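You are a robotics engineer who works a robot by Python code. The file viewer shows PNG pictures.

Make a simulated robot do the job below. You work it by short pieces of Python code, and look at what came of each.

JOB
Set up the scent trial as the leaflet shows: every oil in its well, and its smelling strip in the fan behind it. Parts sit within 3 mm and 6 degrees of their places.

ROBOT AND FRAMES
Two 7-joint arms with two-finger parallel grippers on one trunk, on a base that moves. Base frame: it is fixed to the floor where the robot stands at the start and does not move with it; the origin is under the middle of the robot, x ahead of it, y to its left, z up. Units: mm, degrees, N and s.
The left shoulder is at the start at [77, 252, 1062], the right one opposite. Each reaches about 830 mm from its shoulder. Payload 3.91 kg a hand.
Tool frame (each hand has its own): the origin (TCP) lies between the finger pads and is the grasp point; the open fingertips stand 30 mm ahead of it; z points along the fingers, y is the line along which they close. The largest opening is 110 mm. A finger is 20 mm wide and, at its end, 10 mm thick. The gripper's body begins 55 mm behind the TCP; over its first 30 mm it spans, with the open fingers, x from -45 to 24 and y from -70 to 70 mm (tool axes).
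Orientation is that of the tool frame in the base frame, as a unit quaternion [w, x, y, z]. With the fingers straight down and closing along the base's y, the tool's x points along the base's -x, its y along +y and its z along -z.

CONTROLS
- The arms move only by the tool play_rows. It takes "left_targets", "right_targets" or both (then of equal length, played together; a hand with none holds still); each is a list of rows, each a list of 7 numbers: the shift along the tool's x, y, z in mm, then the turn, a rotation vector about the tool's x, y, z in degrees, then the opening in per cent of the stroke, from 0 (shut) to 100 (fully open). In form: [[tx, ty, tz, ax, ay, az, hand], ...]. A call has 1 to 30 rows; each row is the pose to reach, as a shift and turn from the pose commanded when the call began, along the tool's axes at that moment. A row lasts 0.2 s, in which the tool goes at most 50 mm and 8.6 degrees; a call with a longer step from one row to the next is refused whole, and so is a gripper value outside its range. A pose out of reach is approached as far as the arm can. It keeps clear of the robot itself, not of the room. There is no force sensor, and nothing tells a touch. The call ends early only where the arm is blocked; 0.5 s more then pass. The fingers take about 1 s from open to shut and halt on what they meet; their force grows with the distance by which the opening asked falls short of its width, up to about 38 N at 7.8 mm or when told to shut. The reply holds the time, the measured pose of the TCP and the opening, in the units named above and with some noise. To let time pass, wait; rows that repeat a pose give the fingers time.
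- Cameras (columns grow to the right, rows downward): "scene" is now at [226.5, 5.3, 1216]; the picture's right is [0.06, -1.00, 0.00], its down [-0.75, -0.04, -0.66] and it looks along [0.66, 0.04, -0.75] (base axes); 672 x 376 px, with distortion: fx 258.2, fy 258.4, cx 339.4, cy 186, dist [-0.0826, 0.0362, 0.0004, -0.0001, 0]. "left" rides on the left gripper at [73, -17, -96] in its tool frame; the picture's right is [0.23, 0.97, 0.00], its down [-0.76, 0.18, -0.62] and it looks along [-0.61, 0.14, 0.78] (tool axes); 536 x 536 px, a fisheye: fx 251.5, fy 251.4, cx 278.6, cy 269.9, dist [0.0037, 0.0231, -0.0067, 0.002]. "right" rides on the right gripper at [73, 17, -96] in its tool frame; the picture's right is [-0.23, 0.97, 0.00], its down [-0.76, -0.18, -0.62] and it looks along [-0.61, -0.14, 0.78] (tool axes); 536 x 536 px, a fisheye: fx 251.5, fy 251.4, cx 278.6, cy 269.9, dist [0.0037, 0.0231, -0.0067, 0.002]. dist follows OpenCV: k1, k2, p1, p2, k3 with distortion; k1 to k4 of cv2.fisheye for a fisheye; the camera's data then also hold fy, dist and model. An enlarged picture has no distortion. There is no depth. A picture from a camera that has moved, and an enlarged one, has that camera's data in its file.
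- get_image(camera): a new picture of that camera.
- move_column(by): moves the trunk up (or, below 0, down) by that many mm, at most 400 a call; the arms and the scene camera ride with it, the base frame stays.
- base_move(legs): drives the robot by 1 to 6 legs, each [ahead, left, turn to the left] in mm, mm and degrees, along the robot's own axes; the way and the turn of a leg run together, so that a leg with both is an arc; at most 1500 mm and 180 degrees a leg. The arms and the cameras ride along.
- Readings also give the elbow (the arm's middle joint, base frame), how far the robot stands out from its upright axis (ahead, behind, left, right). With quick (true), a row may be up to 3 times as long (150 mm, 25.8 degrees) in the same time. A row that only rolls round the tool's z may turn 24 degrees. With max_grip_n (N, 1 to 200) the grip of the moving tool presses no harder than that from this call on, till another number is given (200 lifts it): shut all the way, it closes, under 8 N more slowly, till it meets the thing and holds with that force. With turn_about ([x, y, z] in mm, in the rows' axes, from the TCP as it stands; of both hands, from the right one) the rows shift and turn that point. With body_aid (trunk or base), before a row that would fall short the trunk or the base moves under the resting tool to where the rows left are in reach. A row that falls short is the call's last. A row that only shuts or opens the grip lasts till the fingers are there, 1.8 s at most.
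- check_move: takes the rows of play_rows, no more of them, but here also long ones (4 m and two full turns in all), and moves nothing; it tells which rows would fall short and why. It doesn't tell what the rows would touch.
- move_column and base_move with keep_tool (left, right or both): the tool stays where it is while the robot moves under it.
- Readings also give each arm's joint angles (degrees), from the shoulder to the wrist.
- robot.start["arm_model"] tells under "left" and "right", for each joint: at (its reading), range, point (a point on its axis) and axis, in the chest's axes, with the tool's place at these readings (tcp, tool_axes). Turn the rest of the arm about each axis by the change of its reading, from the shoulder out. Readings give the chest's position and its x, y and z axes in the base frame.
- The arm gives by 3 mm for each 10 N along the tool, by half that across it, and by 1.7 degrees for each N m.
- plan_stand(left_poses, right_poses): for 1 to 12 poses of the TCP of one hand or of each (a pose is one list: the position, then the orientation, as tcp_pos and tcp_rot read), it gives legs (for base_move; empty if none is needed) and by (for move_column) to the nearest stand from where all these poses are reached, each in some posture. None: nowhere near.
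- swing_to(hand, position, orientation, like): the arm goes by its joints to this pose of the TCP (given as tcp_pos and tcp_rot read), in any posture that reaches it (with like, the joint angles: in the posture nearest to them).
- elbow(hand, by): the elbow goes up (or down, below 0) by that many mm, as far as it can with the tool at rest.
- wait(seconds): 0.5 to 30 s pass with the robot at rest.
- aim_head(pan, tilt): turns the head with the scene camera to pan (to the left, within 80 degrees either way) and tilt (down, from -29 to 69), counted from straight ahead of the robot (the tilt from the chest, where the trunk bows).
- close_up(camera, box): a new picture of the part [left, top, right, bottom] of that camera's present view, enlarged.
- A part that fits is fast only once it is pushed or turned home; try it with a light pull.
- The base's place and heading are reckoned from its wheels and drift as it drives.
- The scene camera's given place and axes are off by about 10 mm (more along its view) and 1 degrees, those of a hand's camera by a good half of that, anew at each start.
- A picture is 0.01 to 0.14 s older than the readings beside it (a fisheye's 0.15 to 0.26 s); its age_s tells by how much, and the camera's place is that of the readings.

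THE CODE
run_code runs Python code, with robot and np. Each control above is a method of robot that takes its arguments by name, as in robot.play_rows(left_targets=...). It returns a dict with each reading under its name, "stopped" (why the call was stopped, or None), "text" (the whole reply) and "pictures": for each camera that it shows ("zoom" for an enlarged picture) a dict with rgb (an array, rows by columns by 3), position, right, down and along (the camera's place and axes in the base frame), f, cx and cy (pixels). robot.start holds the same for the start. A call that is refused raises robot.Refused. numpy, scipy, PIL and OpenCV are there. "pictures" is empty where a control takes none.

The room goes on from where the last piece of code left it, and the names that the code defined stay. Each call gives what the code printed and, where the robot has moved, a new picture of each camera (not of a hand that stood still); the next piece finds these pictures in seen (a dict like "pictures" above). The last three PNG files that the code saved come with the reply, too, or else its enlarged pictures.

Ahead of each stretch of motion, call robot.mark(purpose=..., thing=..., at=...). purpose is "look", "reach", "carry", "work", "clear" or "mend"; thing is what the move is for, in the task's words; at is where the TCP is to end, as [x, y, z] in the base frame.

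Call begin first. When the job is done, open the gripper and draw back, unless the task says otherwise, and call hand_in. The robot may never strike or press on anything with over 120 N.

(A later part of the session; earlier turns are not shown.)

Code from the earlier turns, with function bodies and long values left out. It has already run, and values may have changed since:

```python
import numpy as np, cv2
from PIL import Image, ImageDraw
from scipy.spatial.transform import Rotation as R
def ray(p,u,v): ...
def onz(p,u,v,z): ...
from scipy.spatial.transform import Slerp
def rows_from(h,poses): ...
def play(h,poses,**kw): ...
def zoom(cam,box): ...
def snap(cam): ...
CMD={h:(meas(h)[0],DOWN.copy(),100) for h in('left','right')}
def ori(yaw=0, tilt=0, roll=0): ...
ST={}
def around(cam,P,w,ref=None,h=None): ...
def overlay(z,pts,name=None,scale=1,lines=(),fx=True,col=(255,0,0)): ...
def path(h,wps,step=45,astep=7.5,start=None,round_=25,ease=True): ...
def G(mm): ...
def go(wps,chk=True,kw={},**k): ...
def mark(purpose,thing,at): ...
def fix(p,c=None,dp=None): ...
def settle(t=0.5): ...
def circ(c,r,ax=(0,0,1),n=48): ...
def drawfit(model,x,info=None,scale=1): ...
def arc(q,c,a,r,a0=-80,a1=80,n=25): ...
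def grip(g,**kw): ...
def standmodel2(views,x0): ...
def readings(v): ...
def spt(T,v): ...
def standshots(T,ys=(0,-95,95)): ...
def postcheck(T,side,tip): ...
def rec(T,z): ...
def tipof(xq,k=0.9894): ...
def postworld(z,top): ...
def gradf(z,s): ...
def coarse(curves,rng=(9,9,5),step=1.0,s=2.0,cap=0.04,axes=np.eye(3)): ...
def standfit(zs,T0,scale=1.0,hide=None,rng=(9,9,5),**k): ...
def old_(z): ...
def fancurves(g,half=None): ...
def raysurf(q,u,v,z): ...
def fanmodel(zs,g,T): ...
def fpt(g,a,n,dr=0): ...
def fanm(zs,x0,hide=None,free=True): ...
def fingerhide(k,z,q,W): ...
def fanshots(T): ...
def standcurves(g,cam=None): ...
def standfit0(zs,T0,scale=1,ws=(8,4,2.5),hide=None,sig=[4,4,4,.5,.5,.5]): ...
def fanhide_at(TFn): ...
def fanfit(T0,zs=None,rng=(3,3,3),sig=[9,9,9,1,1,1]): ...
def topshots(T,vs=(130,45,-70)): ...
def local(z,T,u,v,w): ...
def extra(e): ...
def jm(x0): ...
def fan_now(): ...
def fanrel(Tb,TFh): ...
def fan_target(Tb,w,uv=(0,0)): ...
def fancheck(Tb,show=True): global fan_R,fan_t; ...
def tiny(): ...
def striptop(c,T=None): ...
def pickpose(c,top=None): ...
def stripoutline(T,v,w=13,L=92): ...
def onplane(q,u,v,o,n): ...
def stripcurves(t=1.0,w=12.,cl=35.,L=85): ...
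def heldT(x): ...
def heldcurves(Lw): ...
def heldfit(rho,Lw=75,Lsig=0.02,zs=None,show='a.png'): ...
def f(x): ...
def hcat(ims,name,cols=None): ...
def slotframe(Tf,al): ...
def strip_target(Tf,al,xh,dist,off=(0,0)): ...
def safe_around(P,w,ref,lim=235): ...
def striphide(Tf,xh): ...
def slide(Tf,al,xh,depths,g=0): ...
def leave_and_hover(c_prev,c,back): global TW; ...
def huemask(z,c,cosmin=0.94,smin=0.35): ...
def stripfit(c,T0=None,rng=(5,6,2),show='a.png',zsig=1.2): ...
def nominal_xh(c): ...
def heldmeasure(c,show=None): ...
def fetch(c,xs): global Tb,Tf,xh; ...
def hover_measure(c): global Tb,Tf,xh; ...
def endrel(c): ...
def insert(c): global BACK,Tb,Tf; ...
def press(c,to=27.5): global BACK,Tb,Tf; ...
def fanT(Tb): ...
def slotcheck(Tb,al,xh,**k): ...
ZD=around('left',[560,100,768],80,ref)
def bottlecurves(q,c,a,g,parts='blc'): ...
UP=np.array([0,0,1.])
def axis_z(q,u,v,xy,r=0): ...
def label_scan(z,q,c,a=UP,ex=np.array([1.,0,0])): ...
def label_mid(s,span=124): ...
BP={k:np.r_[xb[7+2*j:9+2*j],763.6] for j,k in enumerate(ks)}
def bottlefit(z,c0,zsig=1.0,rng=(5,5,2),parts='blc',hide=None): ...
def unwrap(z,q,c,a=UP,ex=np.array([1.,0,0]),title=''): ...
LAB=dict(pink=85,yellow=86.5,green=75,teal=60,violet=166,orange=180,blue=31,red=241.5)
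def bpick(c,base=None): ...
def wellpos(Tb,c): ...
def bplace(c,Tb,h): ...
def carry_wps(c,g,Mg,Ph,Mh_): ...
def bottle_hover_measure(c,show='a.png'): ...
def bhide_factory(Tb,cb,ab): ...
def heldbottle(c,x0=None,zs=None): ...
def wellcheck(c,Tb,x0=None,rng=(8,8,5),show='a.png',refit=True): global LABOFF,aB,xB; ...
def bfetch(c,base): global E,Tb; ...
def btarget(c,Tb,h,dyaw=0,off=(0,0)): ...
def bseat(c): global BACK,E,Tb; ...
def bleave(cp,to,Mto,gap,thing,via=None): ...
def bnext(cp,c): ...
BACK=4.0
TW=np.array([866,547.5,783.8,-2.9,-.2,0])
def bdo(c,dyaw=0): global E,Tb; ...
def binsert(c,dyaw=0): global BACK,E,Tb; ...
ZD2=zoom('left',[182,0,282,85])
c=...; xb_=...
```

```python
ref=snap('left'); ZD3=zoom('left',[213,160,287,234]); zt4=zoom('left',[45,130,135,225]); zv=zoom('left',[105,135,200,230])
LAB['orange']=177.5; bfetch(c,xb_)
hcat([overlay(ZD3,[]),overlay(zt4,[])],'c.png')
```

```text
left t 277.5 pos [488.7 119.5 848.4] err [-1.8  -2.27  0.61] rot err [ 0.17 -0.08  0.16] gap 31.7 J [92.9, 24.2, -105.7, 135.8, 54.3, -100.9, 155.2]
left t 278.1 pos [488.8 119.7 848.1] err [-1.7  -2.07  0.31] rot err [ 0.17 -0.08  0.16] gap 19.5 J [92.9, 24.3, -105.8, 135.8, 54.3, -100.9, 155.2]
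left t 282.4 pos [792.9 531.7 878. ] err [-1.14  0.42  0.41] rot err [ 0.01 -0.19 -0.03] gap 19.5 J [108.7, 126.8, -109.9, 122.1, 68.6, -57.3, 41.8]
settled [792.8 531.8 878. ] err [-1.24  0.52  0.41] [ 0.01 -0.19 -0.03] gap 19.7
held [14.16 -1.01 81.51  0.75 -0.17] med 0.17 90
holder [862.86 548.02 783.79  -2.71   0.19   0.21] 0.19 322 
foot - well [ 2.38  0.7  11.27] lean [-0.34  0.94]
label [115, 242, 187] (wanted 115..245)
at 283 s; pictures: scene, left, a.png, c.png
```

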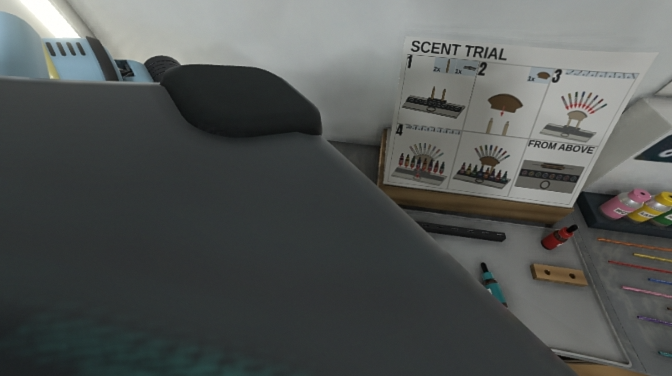

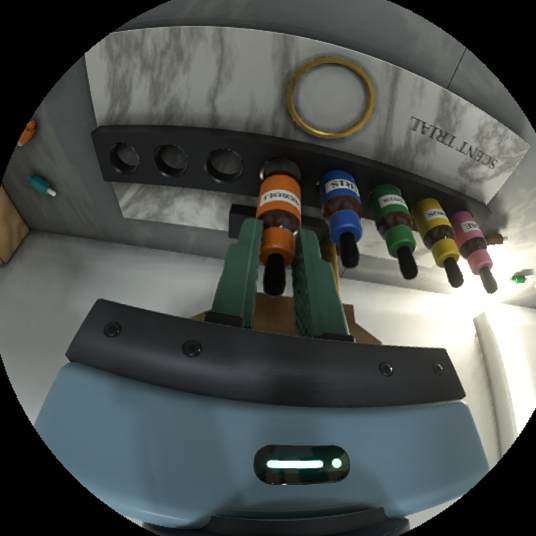

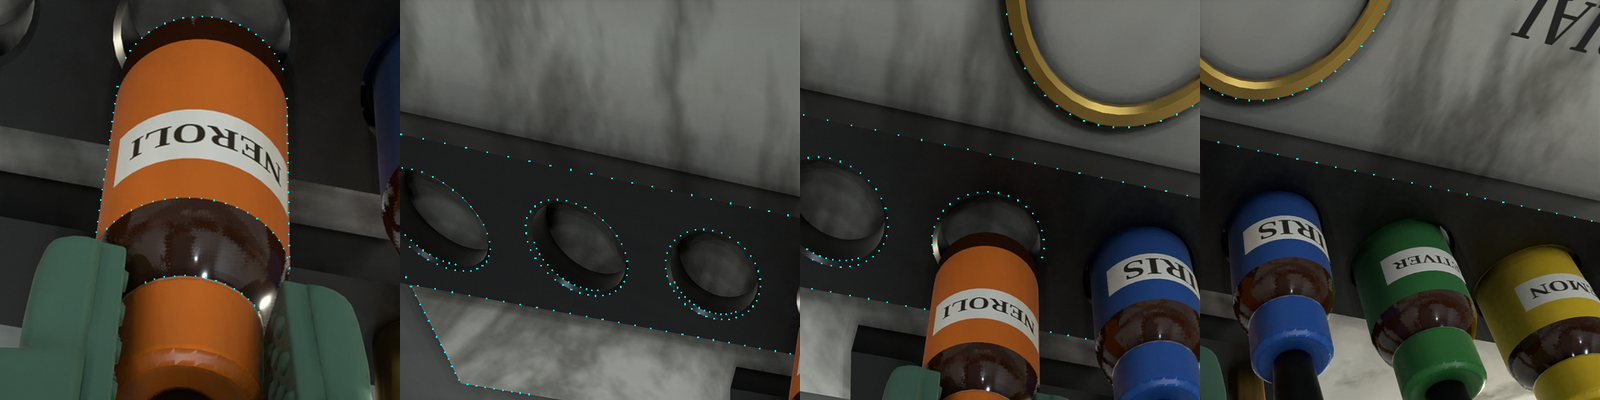

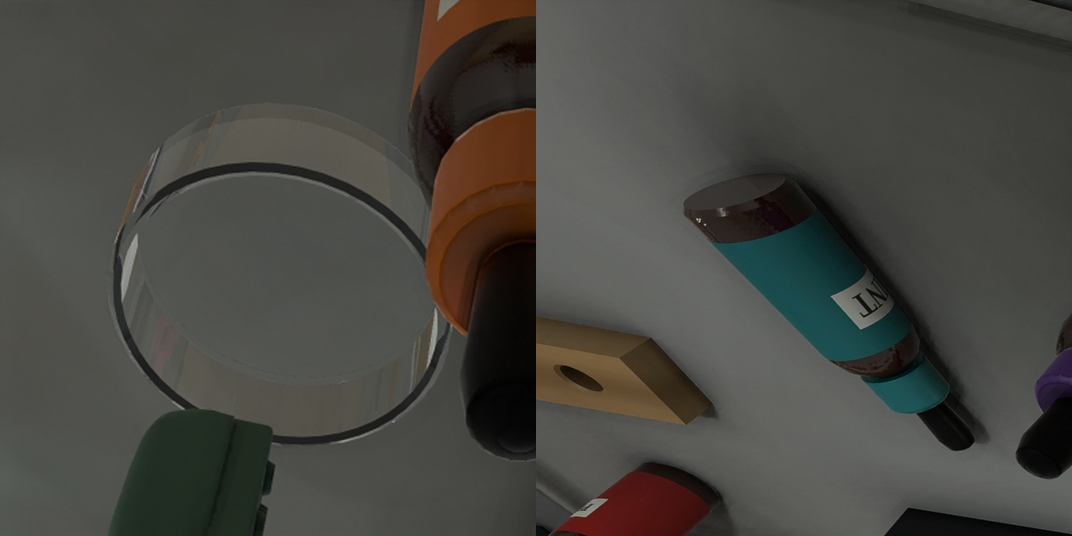

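```python
print(bdo(c,1.0), BACK)
```

```text
left t 283.8 pos [790.9 529.6 863.5] err [-1.34  0.65  1.12] rot err [ 0.43 -0.42  0.07] gap 19.7 J [108.5, 125.2, -112.9, 122.3, 64.6, -56.3, 46.4]
settled [790.9 529.6 863.6] err [-1.34  0.65  1.22] [ 0.43 -0.42  0.07] gap 19.7
holder [864.28 548.35 783.86  -2.74   0.31  -0.09] 0.21 280 
foot - well [-1.13 -0.7  -4.32] lean [-0.1  -0.31]
left t 285.1 pos [791.3 529.7 855.1] err [-0.94  0.75  3.4 ] rot err [ 0.21 -0.3   0.04] gap 19.7 J [108.5, 124.3, -114.3, 121.4, 63.8, -55.1, 47.2]
settled [791.2 529.7 855.1] err [-1.04  0.75  3.4 ] [ 0.32 -0.31  0.06] gap 19.7
held [13.97 -0.91 81.27  0.62 -0.52] med 0.11 69
holder [863.55 548.32 780.64  -2.82   0.43  -0.05] 0.15 288 
foot - well [ -0.18  -0.62 -11.61] lean [-0.57 -0.39]
label [116, 243, 188] (wanted 115..245)
True 3.086258359765158
at 286 s; pictures: scene, left, b.png
```

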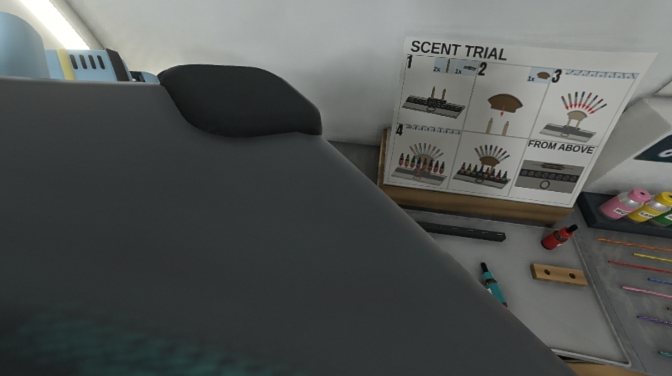

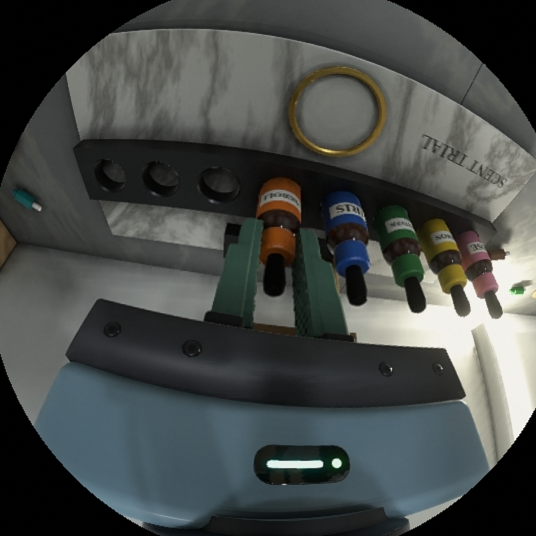

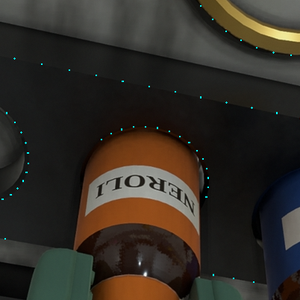

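```python
for z in (ZD,ZD2,ZD3): print(z['rgb'].shape, fix(z)['position'], z['f'])
hcat([Image.fromarray(z['rgb']) for z in (ZD,ZD2,ZD3)],'a.png')
z1=zoom('scene',[385,125,525,205]); z2=zoom('scene',[490,130,600,205])
hcat([Image.fromarray(z['rgb']) for z in (z1,z2)],'b.png')
```

```text
(536, 536, 3) [ 654.42   67.87 1015.98] 579.4
(536, 536, 3) [583.78 124.01 956.83] 546.2
(536, 536, 3) [397.76 109.74 968.09] 1603.3
at 286 s; pictures: a.png, b.png
```

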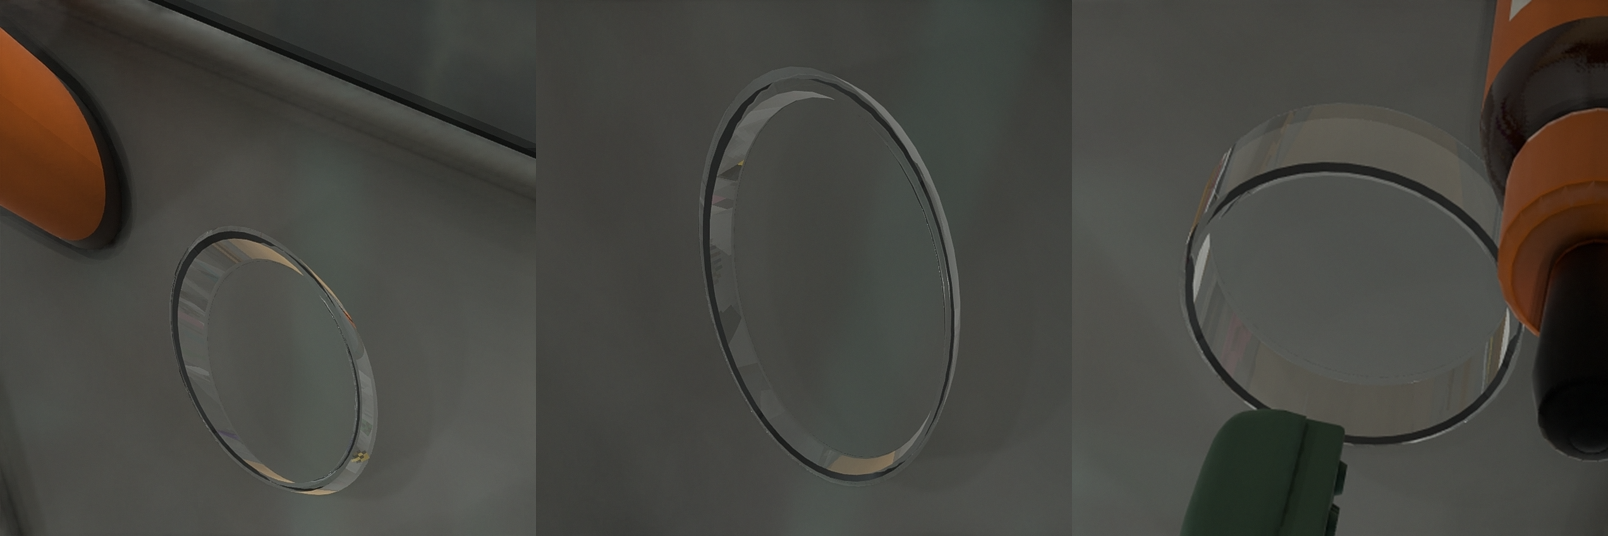

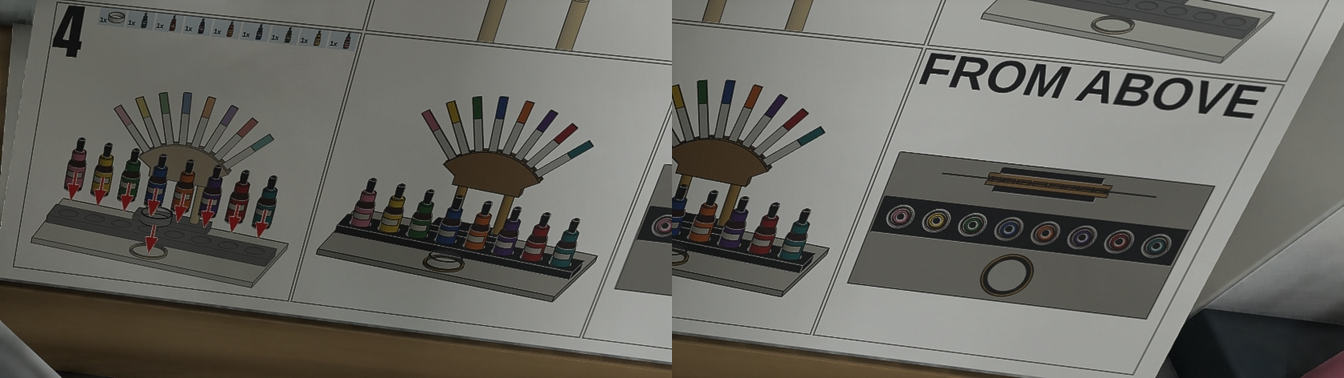

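```python
from scipy.optimize import least_squares
obsD=[(ZD,[(175,310),(183,260),(203,238),(228,234),(260,241),(300,268),(340,330),(358,400),(352,450),(328,480),(298,487),(250,464),(200,398)]),
(ZD2,[(171,230),(180,155),(201,108),(232,88),(300,87),(370,165),(411,290),(398,410),(360,465),(315,475),(260,455),(205,380),(177,290)]),
(ZD3,[(117,290),(131,225),(180,185),(265,167),(350,182),(410,232),(438,360),(390,415),(310,440),(185,403),(135,350)])]
def rr(x,obs=obsD):
    o=[]
    for z,pts in obs:
        q=fix(z)
        for u,v in pts:
            P=onz(q,u,v,x[2]); o.append(np.linalg.norm(P[:2]-x[:2])-x[3])
    return np.array(o)
s=least_squares(rr,[555,100,780,24]); print(s.x,np.round(s.fun,1))
for k in range(3):
    for zz in (775,780,785):
        t=least_squares(lambda y:rr([y[0],y[1],zz,y[2]] if False else np.array([y[0],y[1],zz,y[2]]),[obsD[k]]),[555,100,24]); print(k,zz,t.x,np.abs(t.fun).max())
x=s.x
hcat([overlay(z,[],lines=[circ(x[:3],x[3]+1),circ([x[0],x[1],764],x[3]+1)]) for z in (ZD,ZD2,ZD3)],'a.png')
```

```text
[550.42  89.8  775.32  24.1 ] [-0.   0.5  0.2 -0.7 -1.2 -1.1 -1.2 -0.3  0.5  0.8  0.7 -0.3 -1.1  0.1  0.1  0.1 -0.5 -0.4 -0.7 -0.1  0.2  0.9  0.7  1.5  0.8  0.2 -1.6 -1.  -1.  -0.3  1.4
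  1.3  1.6  1.1  0.7 -0.6 -1.2]
0 775 [550.19  89.32  23.94] 1.151287485457292
0 780 [552.35  88.87  23.44] 1.1274002806520649
0 785 [554.52  88.43  22.94] 1.1035130835162619
1 775 [550.36  88.94  24.38] 0.45955571108196125
1 780 [551.28  89.91  23.71] 0.4469186100793472
1 785 [552.19  90.87  23.04] 0.43428150866546744
2 775 [550.64  91.37  24.31] 0.6067232224396513
2 780 [546.68  91.84  23.68] 0.5910124775087731
2 785 [542.72  92.32  23.05] 0.5753016923550511
at 286 s; pictures: a.png
```

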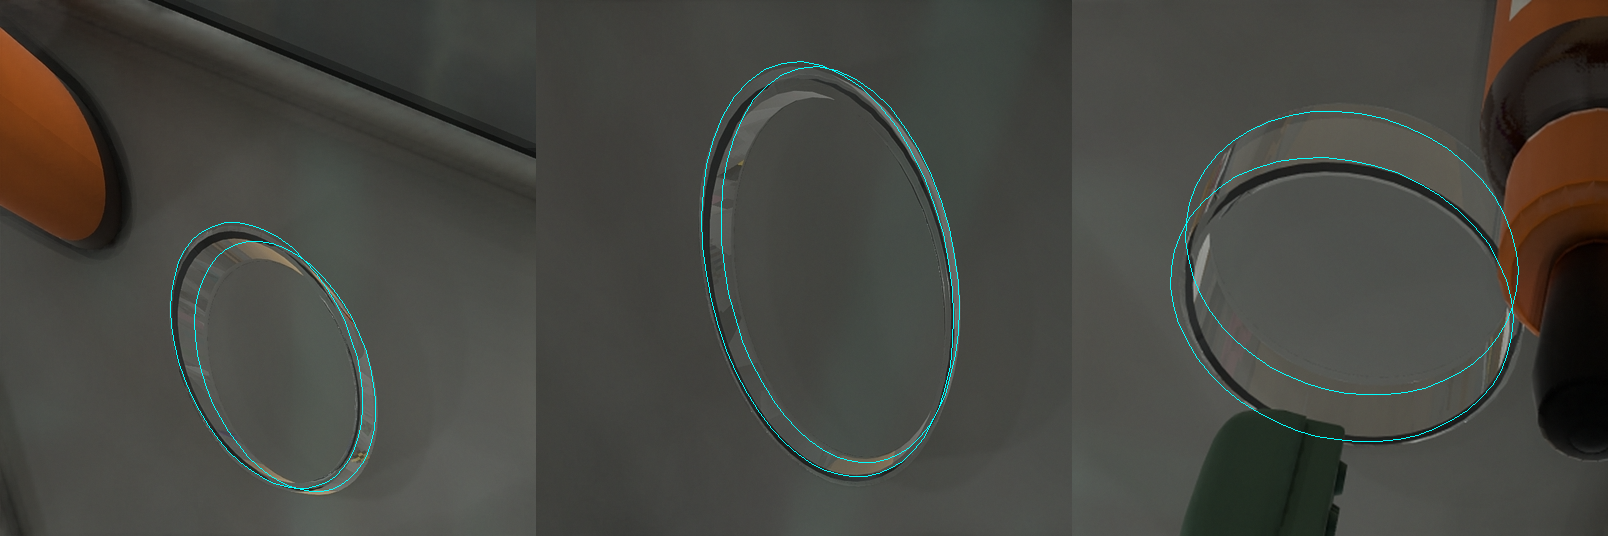

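```python
am=robot.start['arm_model']['left']
print({k:(v if k!='joints' else None) for k,v in am.items()} if isinstance(am,dict) else am)
for j in (am['joints'] if isinstance(am,dict) and 'joints' in am else []): print(j)
print([k for k in ST.keys()])
DB=np.array([550.4,90.,763.8])
def dpick(b,yaw,th): M=ori(yaw,th); return b+[0,0,6.5]-M@[0,0,30],M
RING=spt(TW,[-125.8,0,-14.2]); print(RING)
for th in (0,4,8):
    for nm,b,y in (('pick',DB,25),('pick',DB,10),('place',RING,-3)):
        p,M=dpick(b,y,th)
        t=robot.check_move(left_targets=rows_from('left',[(p+[0,0,100],M,60),(p,M,60)]))['text']; print(th,nm,y,t[:150])
```

```text
, '3.32 times; it has an f, cx and cy of its own', '4.82 times; it has an f, cx and cy of its own', '3.39 times; it has an f, cx and cy of its own', '4.62 times; it has an f, cx and cy of its own', '4.19 times; it has an f, cx and cy of its own', '3.27 times; it has an f, cx and cy of its own', '4.21 times; it has an f, cx and cy of its own', '1.99 times; it has an f, cx and cy of its own', '2.59 times; it has an f, cx and cy of its own', '3.68 times; it has an f, cx and cy of its own', '2.81 times; it has an f, cx and cy of its own', '1.92 times; it has an f, cx and cy of its own', '2.02 times; it has an f, cx and cy of its own', '2.52 times; it has an f, cx and cy of its own', '3.42 times; it has an f, cx and cy of its own', '2.34 times; it has an f, cx and cy of its own', '2.03 times; it has an f, cx and cy of its own', '3.41 times; it has an f, cx and cy of its own', '2.30 times; it has an f, cx and cy of its own', '2.06 times; it has an f, cx and cy of its own', '2.54 times; it has an f, cx and cy of its own', '2.27 times; it has an f, cx and cy of its own', '2.08 times; it has an f, cx and cy of its own', '2.50 times; it has an f, cx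 and cy of its own', '3.37 times; it has an f, cx and cy of its own', '2.23 times; it has an f, cx and cy of its own', '2.07 times; it has an f, cx and cy of its own', '2.51 times; it has an f, cx and cy of its own', '2.26 times; it has an f, cx and cy of its own', '4.54 times; it has an f, cx and cy of its own', '3.82 times; it has an f, cx and cy of its own', '2.49 times; it has an f, cx and cy of its own', '6.34 times; it has an f, cx and cy of its own', '4.99 times; it has an f, cx and cy of its own', '7.39 times; it has an f, cx and cy of its own', '6.03 times; it has an f, cx and cy of its own', '6.84 times; it has an f, cx and cy of its own', '5.87 times; it has an f, cx and cy of its own', '3.07 times; it has an f, cx and cy of its own', '7.03 times; it has an f, cx and cy of its own', '4.26 times; it has an f, cx and cy of its own', '3.44 times; it has an f, cx and cy of its own', '4.75 times; it has an f, cx and cy of its own', '3.47 times; it has an f, cx and cy of its own', '7.92 times; it has an f, cx and cy of its own', '4.88 times; it has an f, cx and cy of its own', '3.46 times; it has an f, cx and cy of its own', '4.91 times; it has an f, cx and cy of its own', '7.47 times; it has an f, cx and cy of its own', '7.51 times; it has an f, cx and cy of its own', '6.25 times; it has an f, cx and cy of its own', '7.76 times; it has an f, cx and cy of its own', '2.78 times; it has an f, cx and cy of its own', '3.49 times; it has an f, cx and cy of its own', '7.41 times; it has an f, cx and cy of its own', '4.64 times; it has an f, cx and cy of its own', '2.77 times; it has an f, cx and cy of its own', '3.51 times; it has an f, cx and cy of its own', '5.01 times; it has an f, cx and cy of its own', '3.52 times; it has an f, cx and cy of its own', '5.22 times; it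 has an f, cx and cy of its own', '6.94 times; it has an f, cx and cy of its own', '2.44 times; it has an f, cx and cy of its own', '5.12 times; it has an f, cx and cy of its own', '2.42 times; it has an f, cx and cy of its own', '5.23 times; it has an f, cx and cy of its own', '2.41 times; it has an f, cx and cy of its own', '3.48 times; it has an f, cx and cy of its own', '5.36 times; it has an f, cx and cy of its own', '7.05 times; it has an f, cx and cy of its own', '6.66 times; it has an f, cx and cy of its own', '3.24 times; it has an f, cx and cy of its own', '5.55 times; it has an f, cx and cy of its own', '2.04 times; it has an f, cx and cy of its own', '5.42 times; it has an f, cx and cy of its own', '2.05 times; it has an f, cx and cy of its own', '2.00 times; it has an f, cx and cy of its own', '5.63 times; it has an f, cx and cy of its own', '7.14 times; it has an f, cx and cy of its own', '2.01 times; it has an f, cx and cy of its own', '2.95 times; it has an f, cx and cy of its own', '5.71 times; it has an f, cx and cy of its own', '2.97 times; it has an f, cx and cy of its own', '5.77 times; it has an f, cx and cy of its own', '3.03 times; it has an f, cx and cy of its own', '5.89 times; it has an f, cx and cy of its own', '2.31 times; it has an f, cx and cy of its own', '5.70 times; it has an f, cx and cy of its own', '2.36 times; it has an f, cx and cy of its own', '5.85 times; it has an f, cx and cy of its own', '5.91 times; it has an f, cx and cy of its own', '7.13 times; it has an f, cx and cy of its own', '1.98 times; it has an f, cx and cy of its own', '7.25 times; it has an f, cx and cy of its own', '6.07 times; it has an f, cx and cy of its own', '5.44 times; it has an f, cx and cy of its own', '5.94 times; it has an f, cx and cy of its own', '6.28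 times; it has an f, cx and cy of its own', '7.17 times; it has an f, cx and cy of its own', '7.22 times; it has an f, cx and cy of its own', '7.32 times; it has an f, cx and cy of its own', '10.30 times; it has an f, cx and cy of its own', '4.42 times; it has an f, cx and cy of its own', '5.60 times; it has an f, cx and cy of its own', '3.33 times; it has an f, cx and cy of its own', '3.53 times; it has an f, cx and cy of its own', '2.33 times; it has an f, cx and cy of its own', '3.66 times; it has an f, cx and cy of its own', '3.64 times; it has an f, cx and cy of its own', '3.71 times; it has an f, cx and cy of its own', '2.57 times; it has an f, cx and cy of its own', '4.41 times; it has an f, cx and cy of its own', '2.29 times; it has an f, cx and cy of its own', '3.45 times; it has an f, cx and cy of its own', '3.63 times; it has an f, cx and cy of its own', '3.65 times; it has an f, cx and cy of its own', '2.17 times; it has an f, cx and cy of its own', '4.04 times; it has an f, cx and cy of its own', '2.20 times; it has an f, cx and cy of its own', '3.34 times; it has an f, cx and cy of its own', '3.54 times; it has an f, cx and cy of its own', '3.60 times; it has an f, cx and cy of its own', '2.39 times; it has an f, cx and cy of its own', '3.62 times; it has an f, cx and cy of its own', '4.39 times; it has an f, cx and cy of its own', '5.58 times; it has an f, cx and cy of its own', '2.14 times; it has an f, cx and cy of its own', '3.55 times; it has an f, cx and cy of its own', '2.16 times; it has an f, cx and cy of its own', '3.58 times; it has an f, cx and cy of its own', '3.61 times; it has an f, cx and cy of its own', '4.53 times; it has an f, cx and cy of its own', '6.37 times; it has an f, cx and cy of its own', '2.47 times; it has an f, cx and cy of its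 own', '2.80 times; it has an f, cx and cy of its own', '3.12 times; it has an f, cx and cy of its own', '2.90 times; it has an f, cx and cy of its own', '3.18 times; it has an f, cx and cy of its own', '3.69 times; it has an f, cx and cy of its own', '4.55 times; it has an f, cx and cy of its own', '4.80 times; it has an f, cx and cy of its own']
[738.41 555.86 768.66]
0 pick 25 left hand would fall short: row 1 (row 1: joint 4 at its end (1 is at the shoulder); short by 264.0 mm and 17.0 degrees; another posture of the arm re
0 pick 10 left hand would fall short: row 1 (row 1: joint 4 at its end (1 is at the shoulder); short by 275.0 mm and 11.0 degrees; another posture of the arm re
0 place -3 every row is in reach
4 pick 25 left hand would fall short: row 1 (row 1: joint 4 at its end (1 is at the shoulder); short by 300.0 mm and 18.0 degrees; another posture of the arm re
4 pick 10 left hand would fall short: row 1 (row 1: joint 4 at its end (1 is at the shoulder); short by 300.0 mm and 11.0 degrees; another posture of the arm re
4 place -3 every row is in reach
8 pick 25 left hand would fall short: row 1 (row 1: joint 4 at its end (1 is at the shoulder); short by 314.0 mm and 18.0 degrees; another posture of the arm re
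8 pick 10 left hand would fall short: row 1, 2 (row 1: joint 4 at its end (1 is at the shoulder); short by 319.0 mm and 10.0 degrees; another posture of the arm
8 place -3 every row is in reach
at 286 s; pictures: scene
```

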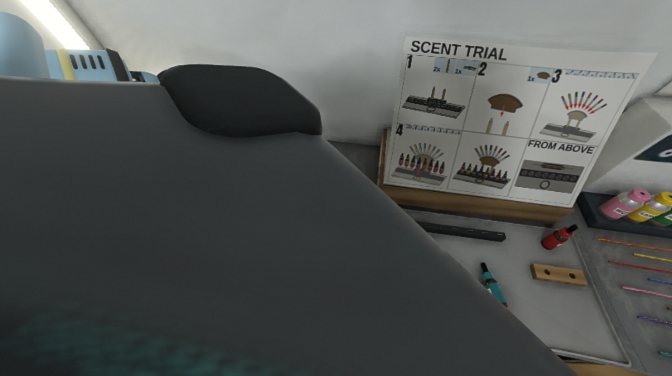

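```python
def chk(wps,start=None,**k):
    P=path('left',wps,start=start,**k)
    idx=sorted(set(np.linspace(0,len(P)-1,min(30,len(P))).round().astype(int)))
    return robot.check_move(left_targets=rows_from('left',[P[i] for i in idx]))['text'][:260]
P,M,_=CMD['left']
for th in (4,8):
  for y in (10,25):
    p,Mp=dpick(DB,y,th); sl=Slerp([0,1],R.from_matrix([M,Mp]))
    print(th,y,chk([(P+[0,0,55],M,30),([783,385,925],sl(.35).as_matrix(),30),([715,190,925],sl(.7).as_matrix(),50),(p+[20,12,70],Mp,60),(p+[0,0,45],Mp,60),(p,Mp,60)]))
am=robot.start['arm_model']['left']; print(type(am), str(am)[:1800])
print(ST['left_joints'] if 'left_joints' in ST else [k for k in ST if k.startswith('left')][:20])
```

```text
4 10 every row is in reach
4 25 every row is in reach
8 10 every row is in reach
8 25 every row is in reach
<class 'dict'> {'at': [132.16, 46.49, -70.77, 96.81, -79.17, 115.16, -126.03], 'range': [[-66.0, 170.0], [-23.0, 147.0], [-147.0, 147.0], [2.0, 144.0], [-164.0, 164.0], [-115.0, 115.0], [-172.0, 172.0]], 'point': [[20.0, 182.0, 0.0], [20.0, 252.0, 0.0], [71.0, 324.4, 46.1], [198.4, 473.9, 174.9], [236.7, 421.3, 254.5], [283.5, 268.5, 389.0], [312.8, 268.5, 342.5]], 'axis': [[0.0, -1.0, 0.0], [-0.6712, 0.0, 0.7413], [-0.5104, -0.7252, -0.4621], [0.8108, -0.2268, -0.5395], [-0.224, 0.7314, -0.6441], [0.6835, 0.589, 0.4312], [-0.5336, 0.0, 0.8457]], 'slides': [False, False, False, False, False, False, False], 'tcp': [384.9, 268.5, 228.3], 'tool_axes': [[-0.8457, -0.0009, -0.5336], [-0.0008, 1.0, -0.0005], [0.5336, 0.0, -0.8457]]}
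['left_tcp_pos', 'left_tcp_rot', 'left_finger_gap', 'left_joint angles', 'left_elbow', "left joints allow a turn about the tool's z of"]
at 286 s; pictures: scene
```

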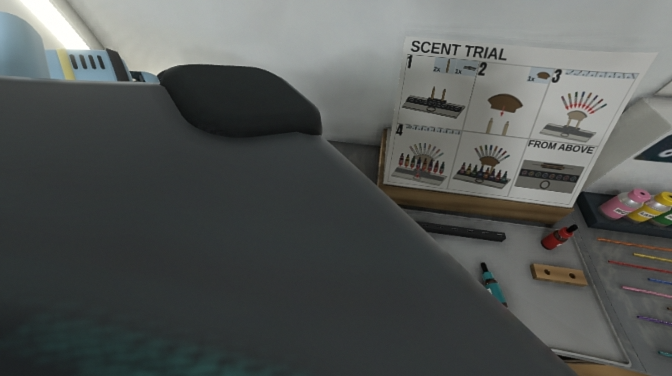

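```python
DTH,DY=6,20
p,Mp=dpick(DB,DY,DTH)
r=bleave('orange',p+[0,0,38],Mp,68,'glass dish')
if r is not None:
    ZD4=around('left',DB+[0,0,7],95); overlay(ZD4,[],'a.png',lines=[circ(DB+[0,0,13],25),circ(DB,25)],scale=1.5)
```

```text
left t 286.3 pos [791.6 528.3 856.9] err [-0.64 -0.65  2.11] rot err [0.32 0.03 0.17] gap 26.6 J [108.3, 124.1, -113.8, 121.4, 64.6, -55.6, 46.9]
left t 289.9 pos [550.9  88.1 838. ] err [ 3.45 -0.83 -0.14] rot err [ 0.27 -0.36  0.31] gap 68.0 J [98.5, 33.2, -104.7, 124.6, 65.2, -85.0, 161.4]
settled [551.   88.2 838.2] err [ 3.55 -0.73  0.06] [ 0.27 -0.36  0.31] gap 68.0
at 290 s; pictures: scene, left, a.png
```

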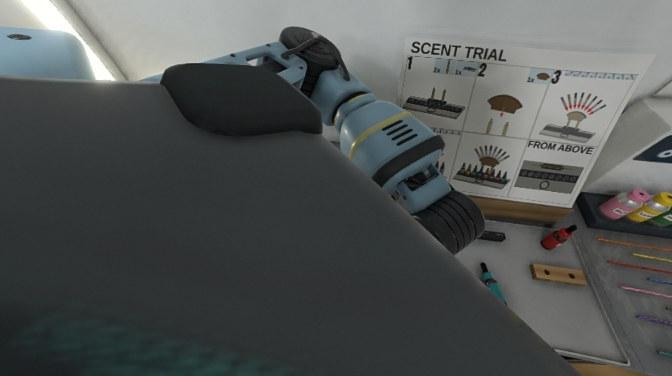

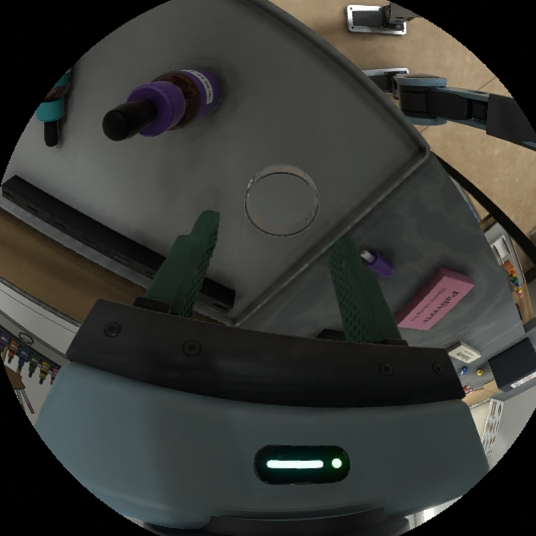

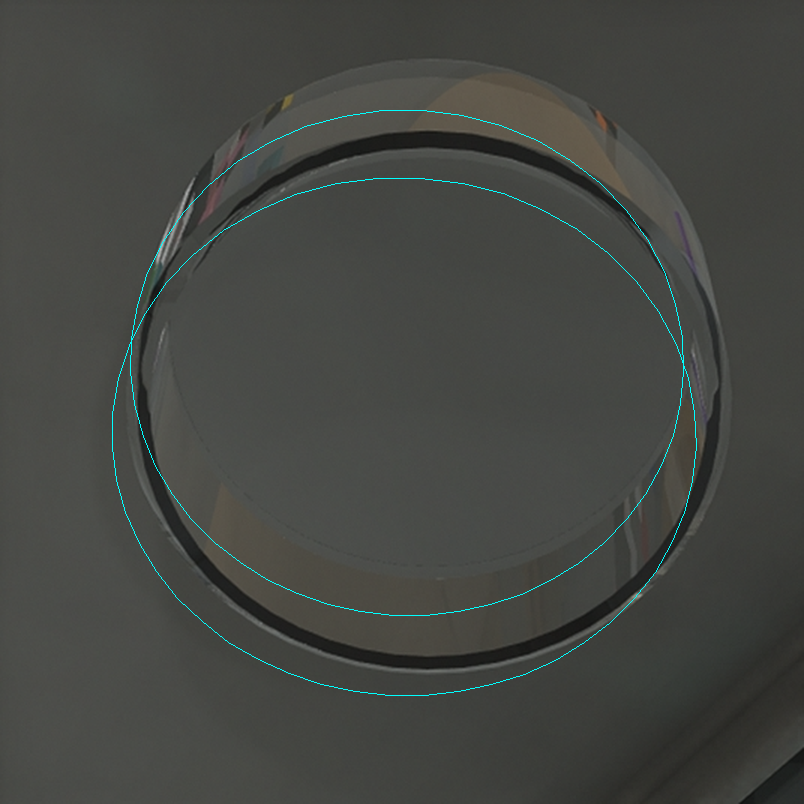

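```python
ref=snap('left')
zv2=around('left',BP['violet']+[0,0,45],150,ref); xv,i,m=bottlefit(zv2,BP['violet'],zsig=3,rng=(7,7,4)); print('violet',xv,i['med'],i['n'],label_scan(zv2,fix(zv2),xv))
q=fix(ZD4)
top=np.array([(127,410),(152,505),(205,578),(300,645),(425,673),(550,648),(648,590),(715,480),(732,400),(425,131),(300,162),(550,157)])/1.5
bot=np.array([(430,59),(330,74),(250,117),(530,72),(620,118),(690,205),(195,175)])/1.5
for zf in (762,763.5,765,767):
    def f(x): return np.r_[[np.linalg.norm(onz(q,u,v,zf+x[3])[:2]-x[:2])-x[2] for u,v in top],[np.linalg.norm(onz(q,u,v,zf)[:2]-x[:2])-x[4] for u,v in bot],(x[2]-x[4])*0.5]
    s=least_squares(f,[550,90,25,13,25]); print(zf,s.x,np.round(s.fun,1))
im=Image.fromarray(np.clip((ZD4['rgb'].astype(float)-30)*3.2,0,255).astype(np.uint8)).resize((804,804),Image.LANCZOS)
hcat([im,drawfit(m,xv)[0]],'a.png')
```

```text
violet [509.16   6.96 764.5 ] 0.4456313422749851 121 (np.float64(101.56294828800355), None, np.float64(132.56294828800355))
762 [546.76  90.26  25.38  14.44  25.69] [ 0.3  0.1 -0.2 -0.   0.1 -0.2  0.1 -0.3  0.1  0.1 -0.2 -0.1 -0.2 -0.   0.   0.   0.2  0.1 -0.1 -0.2]
763.5 [546.09  89.84  25.14  14.31  25.45] [ 0.3  0.1 -0.1 -0.   0.1 -0.2  0.1 -0.2  0.1  0.1 -0.2 -0.1 -0.2 -0.   0.   0.   0.2  0.1 -0.1 -0.2]
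765 [545.42  89.41  24.91  14.17  25.21] [ 0.3  0.1 -0.1 -0.   0.1 -0.2  0.1 -0.2  0.1  0.1 -0.2 -0.1 -0.2 -0.   0.   0.   0.2  0.1 -0.1 -0.2]
767 [544.53  88.85  24.6   13.99  24.89] [ 0.3  0.1 -0.1 -0.   0.1 -0.2  0.1 -0.2  0.1  0.1 -0.2 -0.1 -0.2 -0.   0.   0.   0.2  0.1 -0.1 -0.1]
at 290 s; pictures: a.png
```

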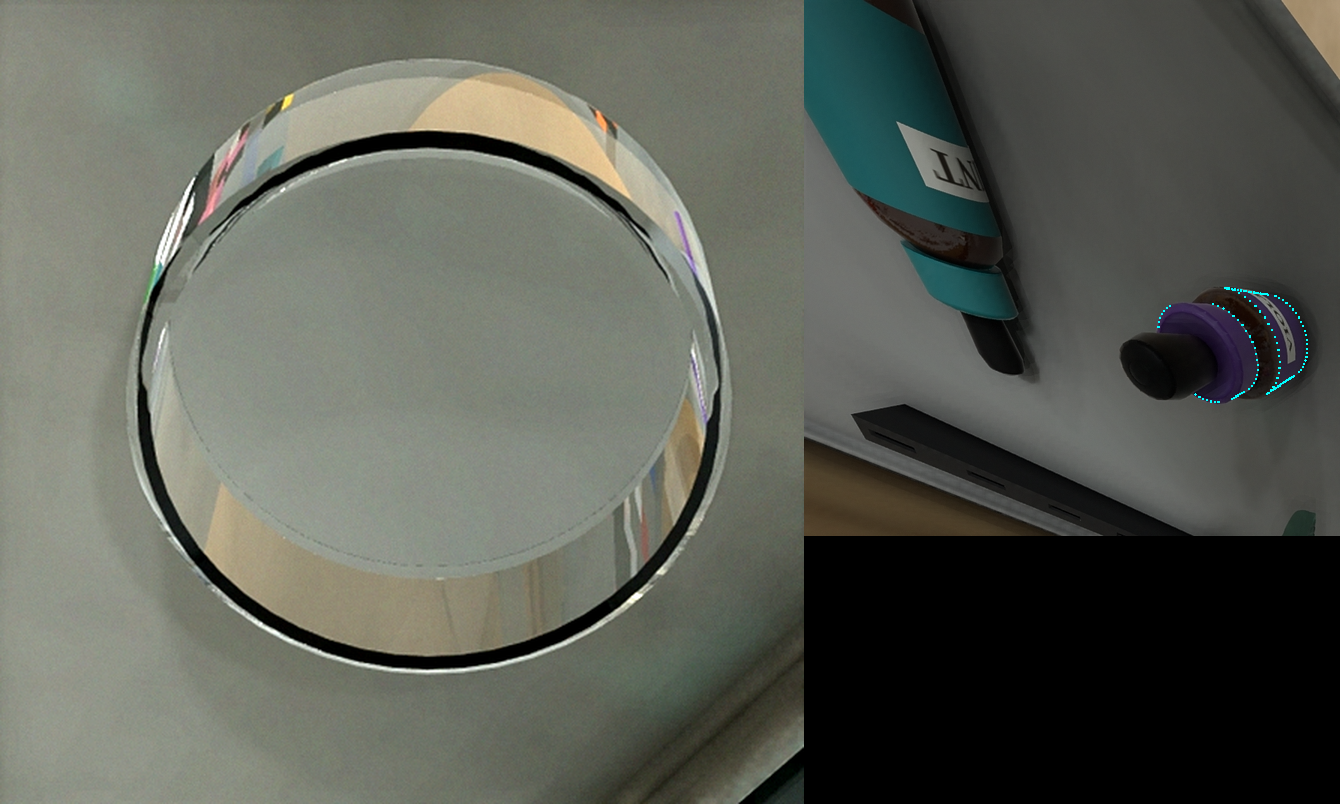

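```python
DB=np.array([546.7,89.7,764.5])
p,Mp=dpick(DB,DY,DTH); mark('reach','glass dish',p)
go([(p,Mp,G(60))],step=25); settle()
ZD5=around('left',DB+[0,0,7],135); overlay(ZD5,[],'a.png',lines=[circ(DB+[0,0,14],25),circ(DB,25)],scale=1.5)
```

```text
left t 291.7 pos [545.3  87.7 799.5] err [ 1.55 -0.93 -1.34] rot err [0.06 0.19 0.31] gap 60.3 J [94.1, 31.9, -106.6, 121.1, 60.2, -82.2, 161.2]
settled [545.2  87.7 799.5] err [ 1.45 -0.93 -1.34] [0.06 0.19 0.31] gap 60.3
at 292 s; pictures: scene, left, a.png
```

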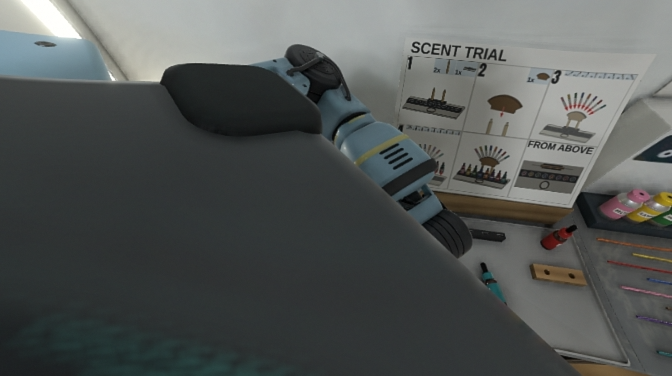

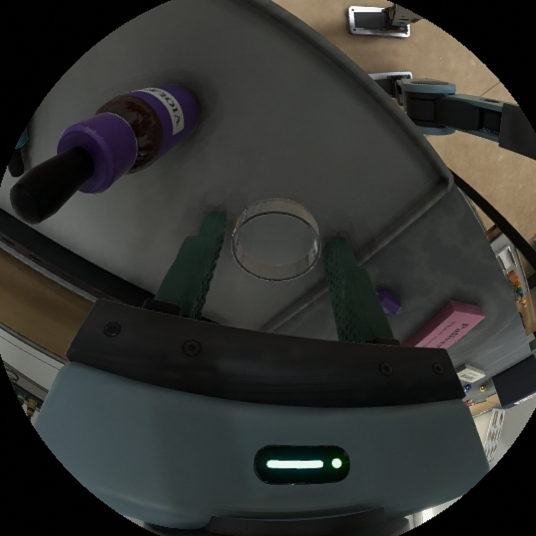

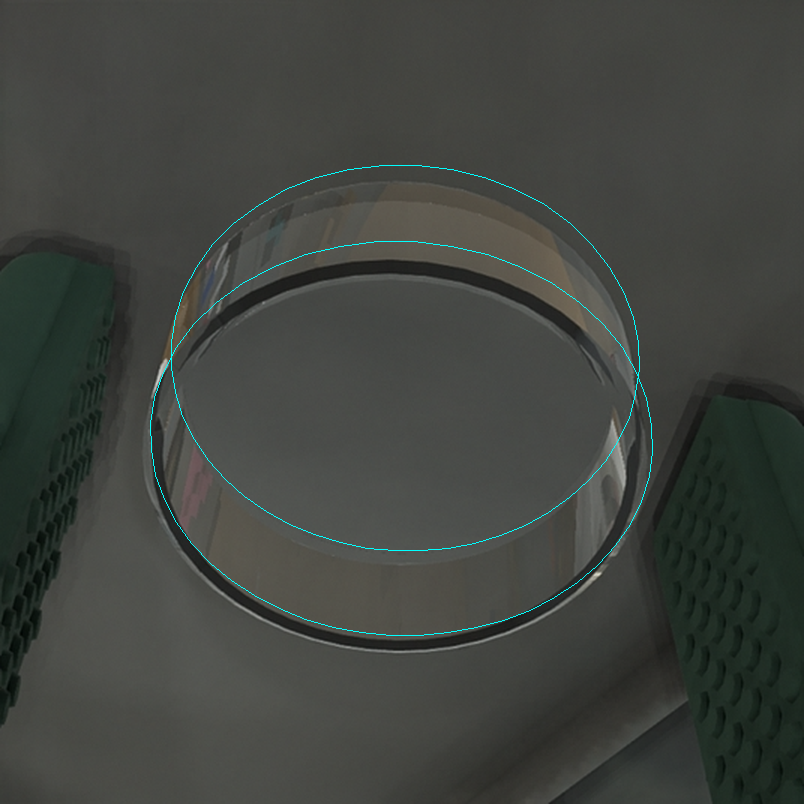

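```python
def dishcurves(q,c,a,r=25.,h=14.):
    return {'t0':arc(q,c+a*h,a,r,-50,50,25),'t1':arc(q,c+a*h,a,r,130,230,25),'b':arc(q,c,a,r+0.15,-60,60,25),
            'tl':arc(q,c+a*h,a,r,85,110,6),'tr':arc(q,c+a*h,a,r,-110,-85,6)}
def manfit(q,top,bot,x0,a):
    def d(x,pts,h,r):
        o=[]
        for u,v in pts:
            dd=ray(q,u,v); dd=dd[1] if isinstance(dd,tuple) else dd
            c0=x+a*h; t=((c0-q['position'])@a)/(dd@a); o.append(np.linalg.norm(q['position']+t*dd-c0)-r)
        return o
    s=least_squares(lambda x:np.r_[d(x,top,14.15,25),d(x,bot,0,25.15)],x0); return s.x,s.fun
top=np.array([(144,440),(160,520),(220,592),(310,640),(400,654),(500,638),(585,590),(640,500),(649,440),(395,260),(290,277),(500,279)])/1.5
bot=np.array([(400,181),(300,199),(230,243),(500,200),(575,248)])/1.5
x,f=manfit(fix(ZD5),top,bot,DB,UP); print(x,np.round(f,1))
P,M,_=CMD['left']; tip=P+M@[0,0,30]; print('tip - base',tip-x, 'in tool',M.T@(x-P))
im=Image.fromarray(np.clip((ZD5['rgb'].astype(float)-30)*3.2,0,255).astype(np.uint8)); zz=dict(ZD5); zz['rgb']=np.array(im)
overlay(zz,[],'a.png',lines=[circ(x+[0,0,14.15],25),circ(x,25.15)],scale=1.5)
```

```text
[547.83  89.94 766.03] [ 0.1 -0.  -0.2  0.1  0.2  0.1 -0.1 -0.4  0.2  0.2  0.1  0.2  0.  -0.1 -0.4  0.1 -0.1]
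tip - base [-1.13 -0.24  4.97] in tool [-0.62 -0.16 35.06]
at 292 s; pictures: a.png
```

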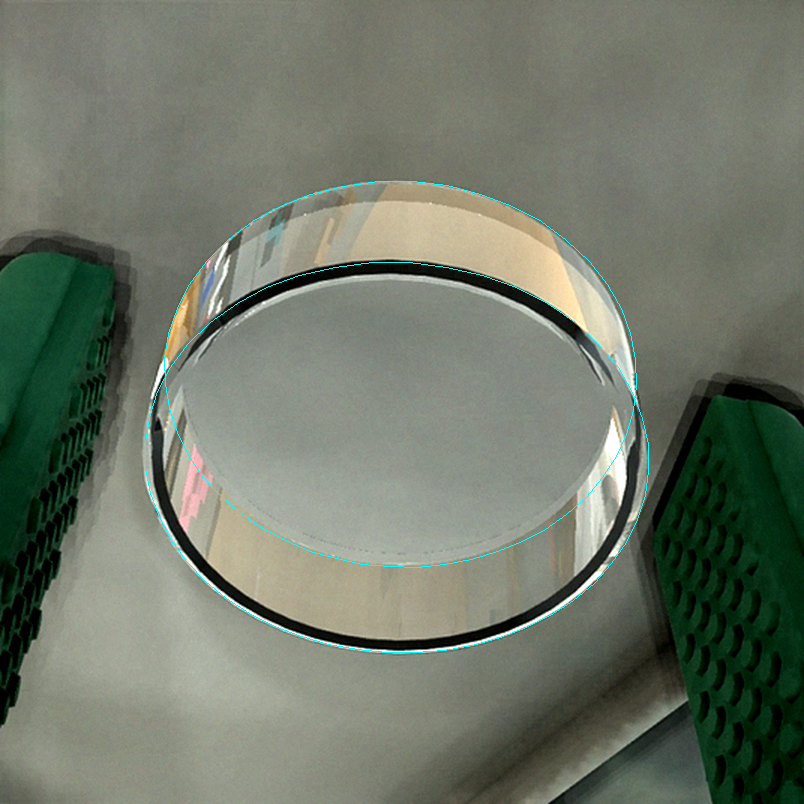

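```python
p,Mp,_=CMD['left']; p=p+[0.5,0,1.5]
play('left',[(p,Mp,G(54))]); grip(0,max_grip_n=16); print(ST['left_finger_gap'])
if 45<ST['left_finger_gap']<52:
    Ph,Mh_=dpick(RING+[0,0,14],-3,DTH); mark('carry','glass dish',Ph); sl=Slerp([0,1],R.from_matrix([Mp,Mh_]))
    r=go([(p+[0,0,45],Mp,0),([600,120,875],Mp,0),([700,190,885],sl(.3).as_matrix(),0),([745,385,880],sl(.7).as_matrix(),0),(Ph+[-8,-25,55],Mh_,0),(Ph+[0,0,22],Mh_,0),(Ph,Mh_,0)],round_=40)
    if r is not None:
        settle(); P,M,_=CMD['left']; ZD6=around('left',P+M@[0,0,32],150); overlay(ZD6,[],'a.png',lines=[circ(RING+[0,0,4],29.85)],scale=1.5)
```

```text
left t 292.8 pos [544.8  87.5 801.4] err [ 0.55 -1.13 -0.94] rot err [ 0.16 -0.38  0.3 ] gap 54.2 J [94.2, 31.7, -106.7, 121.3, 60.0, -82.8, 161.6]
left t 293.6 pos [545.1  86.2 800.8] err [ 0.85 -2.43 -1.54] rot err [-0.04  0.05  0.3 ] gap 49.3 J [94.2, 31.8, -106.5, 121.1, 60.4, -82.5, 161.2]
49.3
left t 297.3 pos [734.6 555.9 820.5] err [-0.68 -0.13  1.5 ] rot err [ 0.36 -0.2   0.38] gap 49.3 J [102.5, 126.0, -119.1, 121.1, 68.7, -50.8, 44.7]
settled [734.5 555.5 820.6] err [-0.78 -0.53  1.6 ] [ 0.36 -0.2   0.38] gap 49.3
at 298 s; pictures: scene, left, a.png
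```

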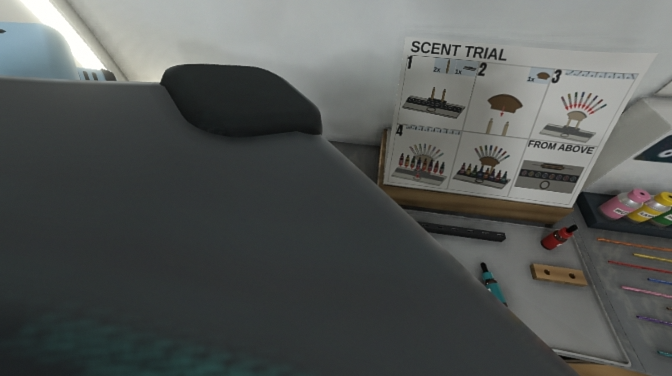

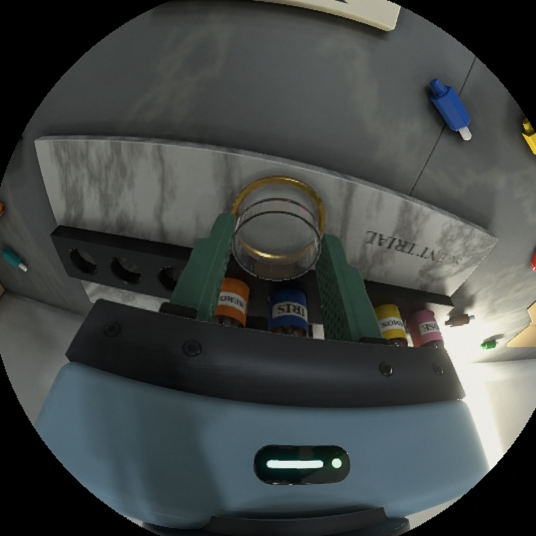

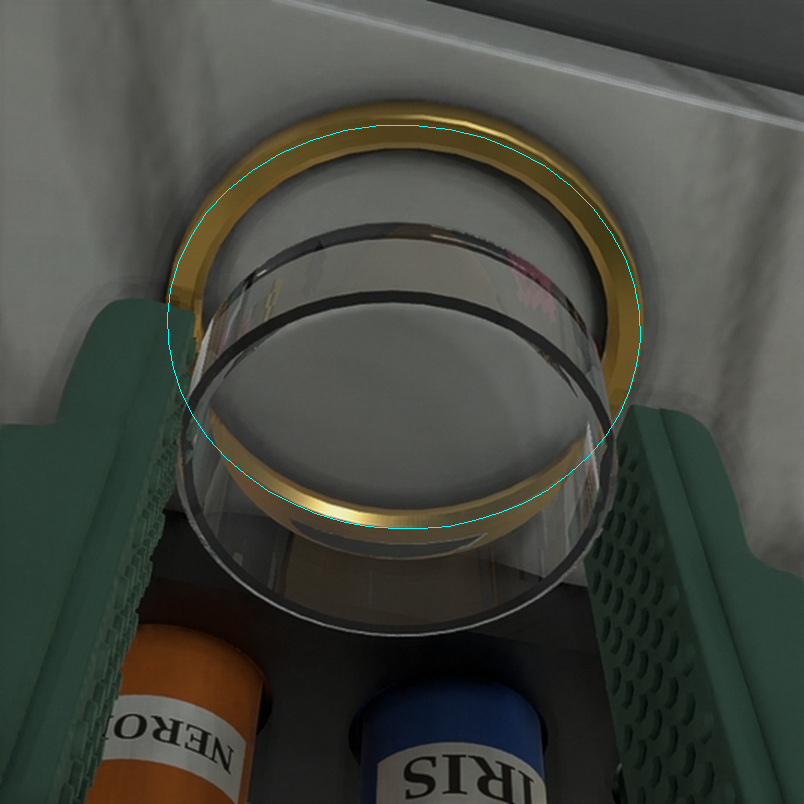

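```python
q=fix(ZD6); P,M,_=CMD['left']
top=np.array([(176,455),(197,535),(260,598),(330,628),(400,637),(480,624),(560,578),(608,515),(618,465),(395,290),(300,307),(490,309)])/1.5
bot=np.array([(400,222),(310,238),(245,279),(490,242),(560,288)])/1.5
xd,f=manfit(q,top,bot,P+M@[0,0,36],UP); print('dish',xd,np.round(f,1),'in tool',M.T@(xd-P))
ro=np.array([(400,100),(300,118),(220,175),(172,270),(500,120),(580,175),(635,262)])/1.5
ri=np.array([(400,149),(300,170),(235,222),(500,172),(570,225),(605,300)])/1.5
rf=np.array([(400,510),(300,487),(240,445),(500,495),(570,450)])/1.5
def ringfit(q,ro,ri,rf,hi=3.0):
    def f(x):
        d=lambda pts,z,r:[np.linalg.norm(onz(q,u,v,z)[:2]-x[:2])-r for u,v in pts]
        return np.r_[d(ro,x[2],29.85),d(ri,x[2]+hi,x[3]),d(rf,x[2],x[3])]
    s=least_squares(f,np.r_[RING,26]); return s.x,s.fun
for hi in (2,3,4.3): xr,f=ringfit(q,ro,ri,rf,hi); print(hi,'ring',xr,np.round(f,1))
ref=snap('left'); zs=[safe_around(spt(TW,[-120,d,-10]),135,ref) for d in(-120,0,120)]
hb=bhide_factory(TW,None,None)
def hd(k,z,qq,W):
    hh=hb(k,z,qq,W); o=qq['position']
    for hz in (0,7,14):
        t=(xd[2]+hz-o[2])/(W[:,2]-o[2]); X=o+(W-o)*t[:,None]; hh|=np.linalg.norm(X[:,:2]-xd[:2],axis=1)<26.5
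    return hh
Tb,i,m=standfit(zs,TW,hide=hd,rng=(6,6,4)); print('holder',Tb,i['med'],i['n'],'ring',spt(Tb,[-125.8,0,-14.2]))
hcat([im.resize((536,536)) for im in drawfit(m,Tb)],'a.png')
```

```text
dish [740.06 555.82 782.7 ] [-0.1 -0.   0.1  0.2  0.2 -0.1 -0.4 -0.   0.2  0.3  0.1  0.2  0.  -0.1 -0.3 -0.1 -0. ] in tool [-0.96  0.04 36.6 ]
2 ring [734.1  555.18 778.2   25.9 ] [ 0.7  0.7 -0.1 -1.2  0.5 -0.2 -0.6  0.3  0.2 -0.4  0.1 -0.3 -1.  -0.1  0.1  0.1  0.5  0.6]
3 ring [734.32 555.19 777.57  26.18] [ 0.7  0.6 -0.1 -1.1  0.5 -0.2 -0.5  0.4  0.3 -0.4  0.2 -0.3 -1.2 -0.   0.1  0.   0.5  0.5]
4.3 ring [734.6  555.19 776.76  26.56] [ 0.6  0.6 -0.1 -1.1  0.4 -0.2 -0.4  0.5  0.3 -0.5  0.3 -0.3 -1.4  0.   0.1 -0.   0.5  0.5]
holder [862.83 548.69 783.31  -3.13  -0.11  -0.1 ] 0.2284360735689101 282 ring [737.24 555.54 768.86]
at 298 s; pictures: a.png
```

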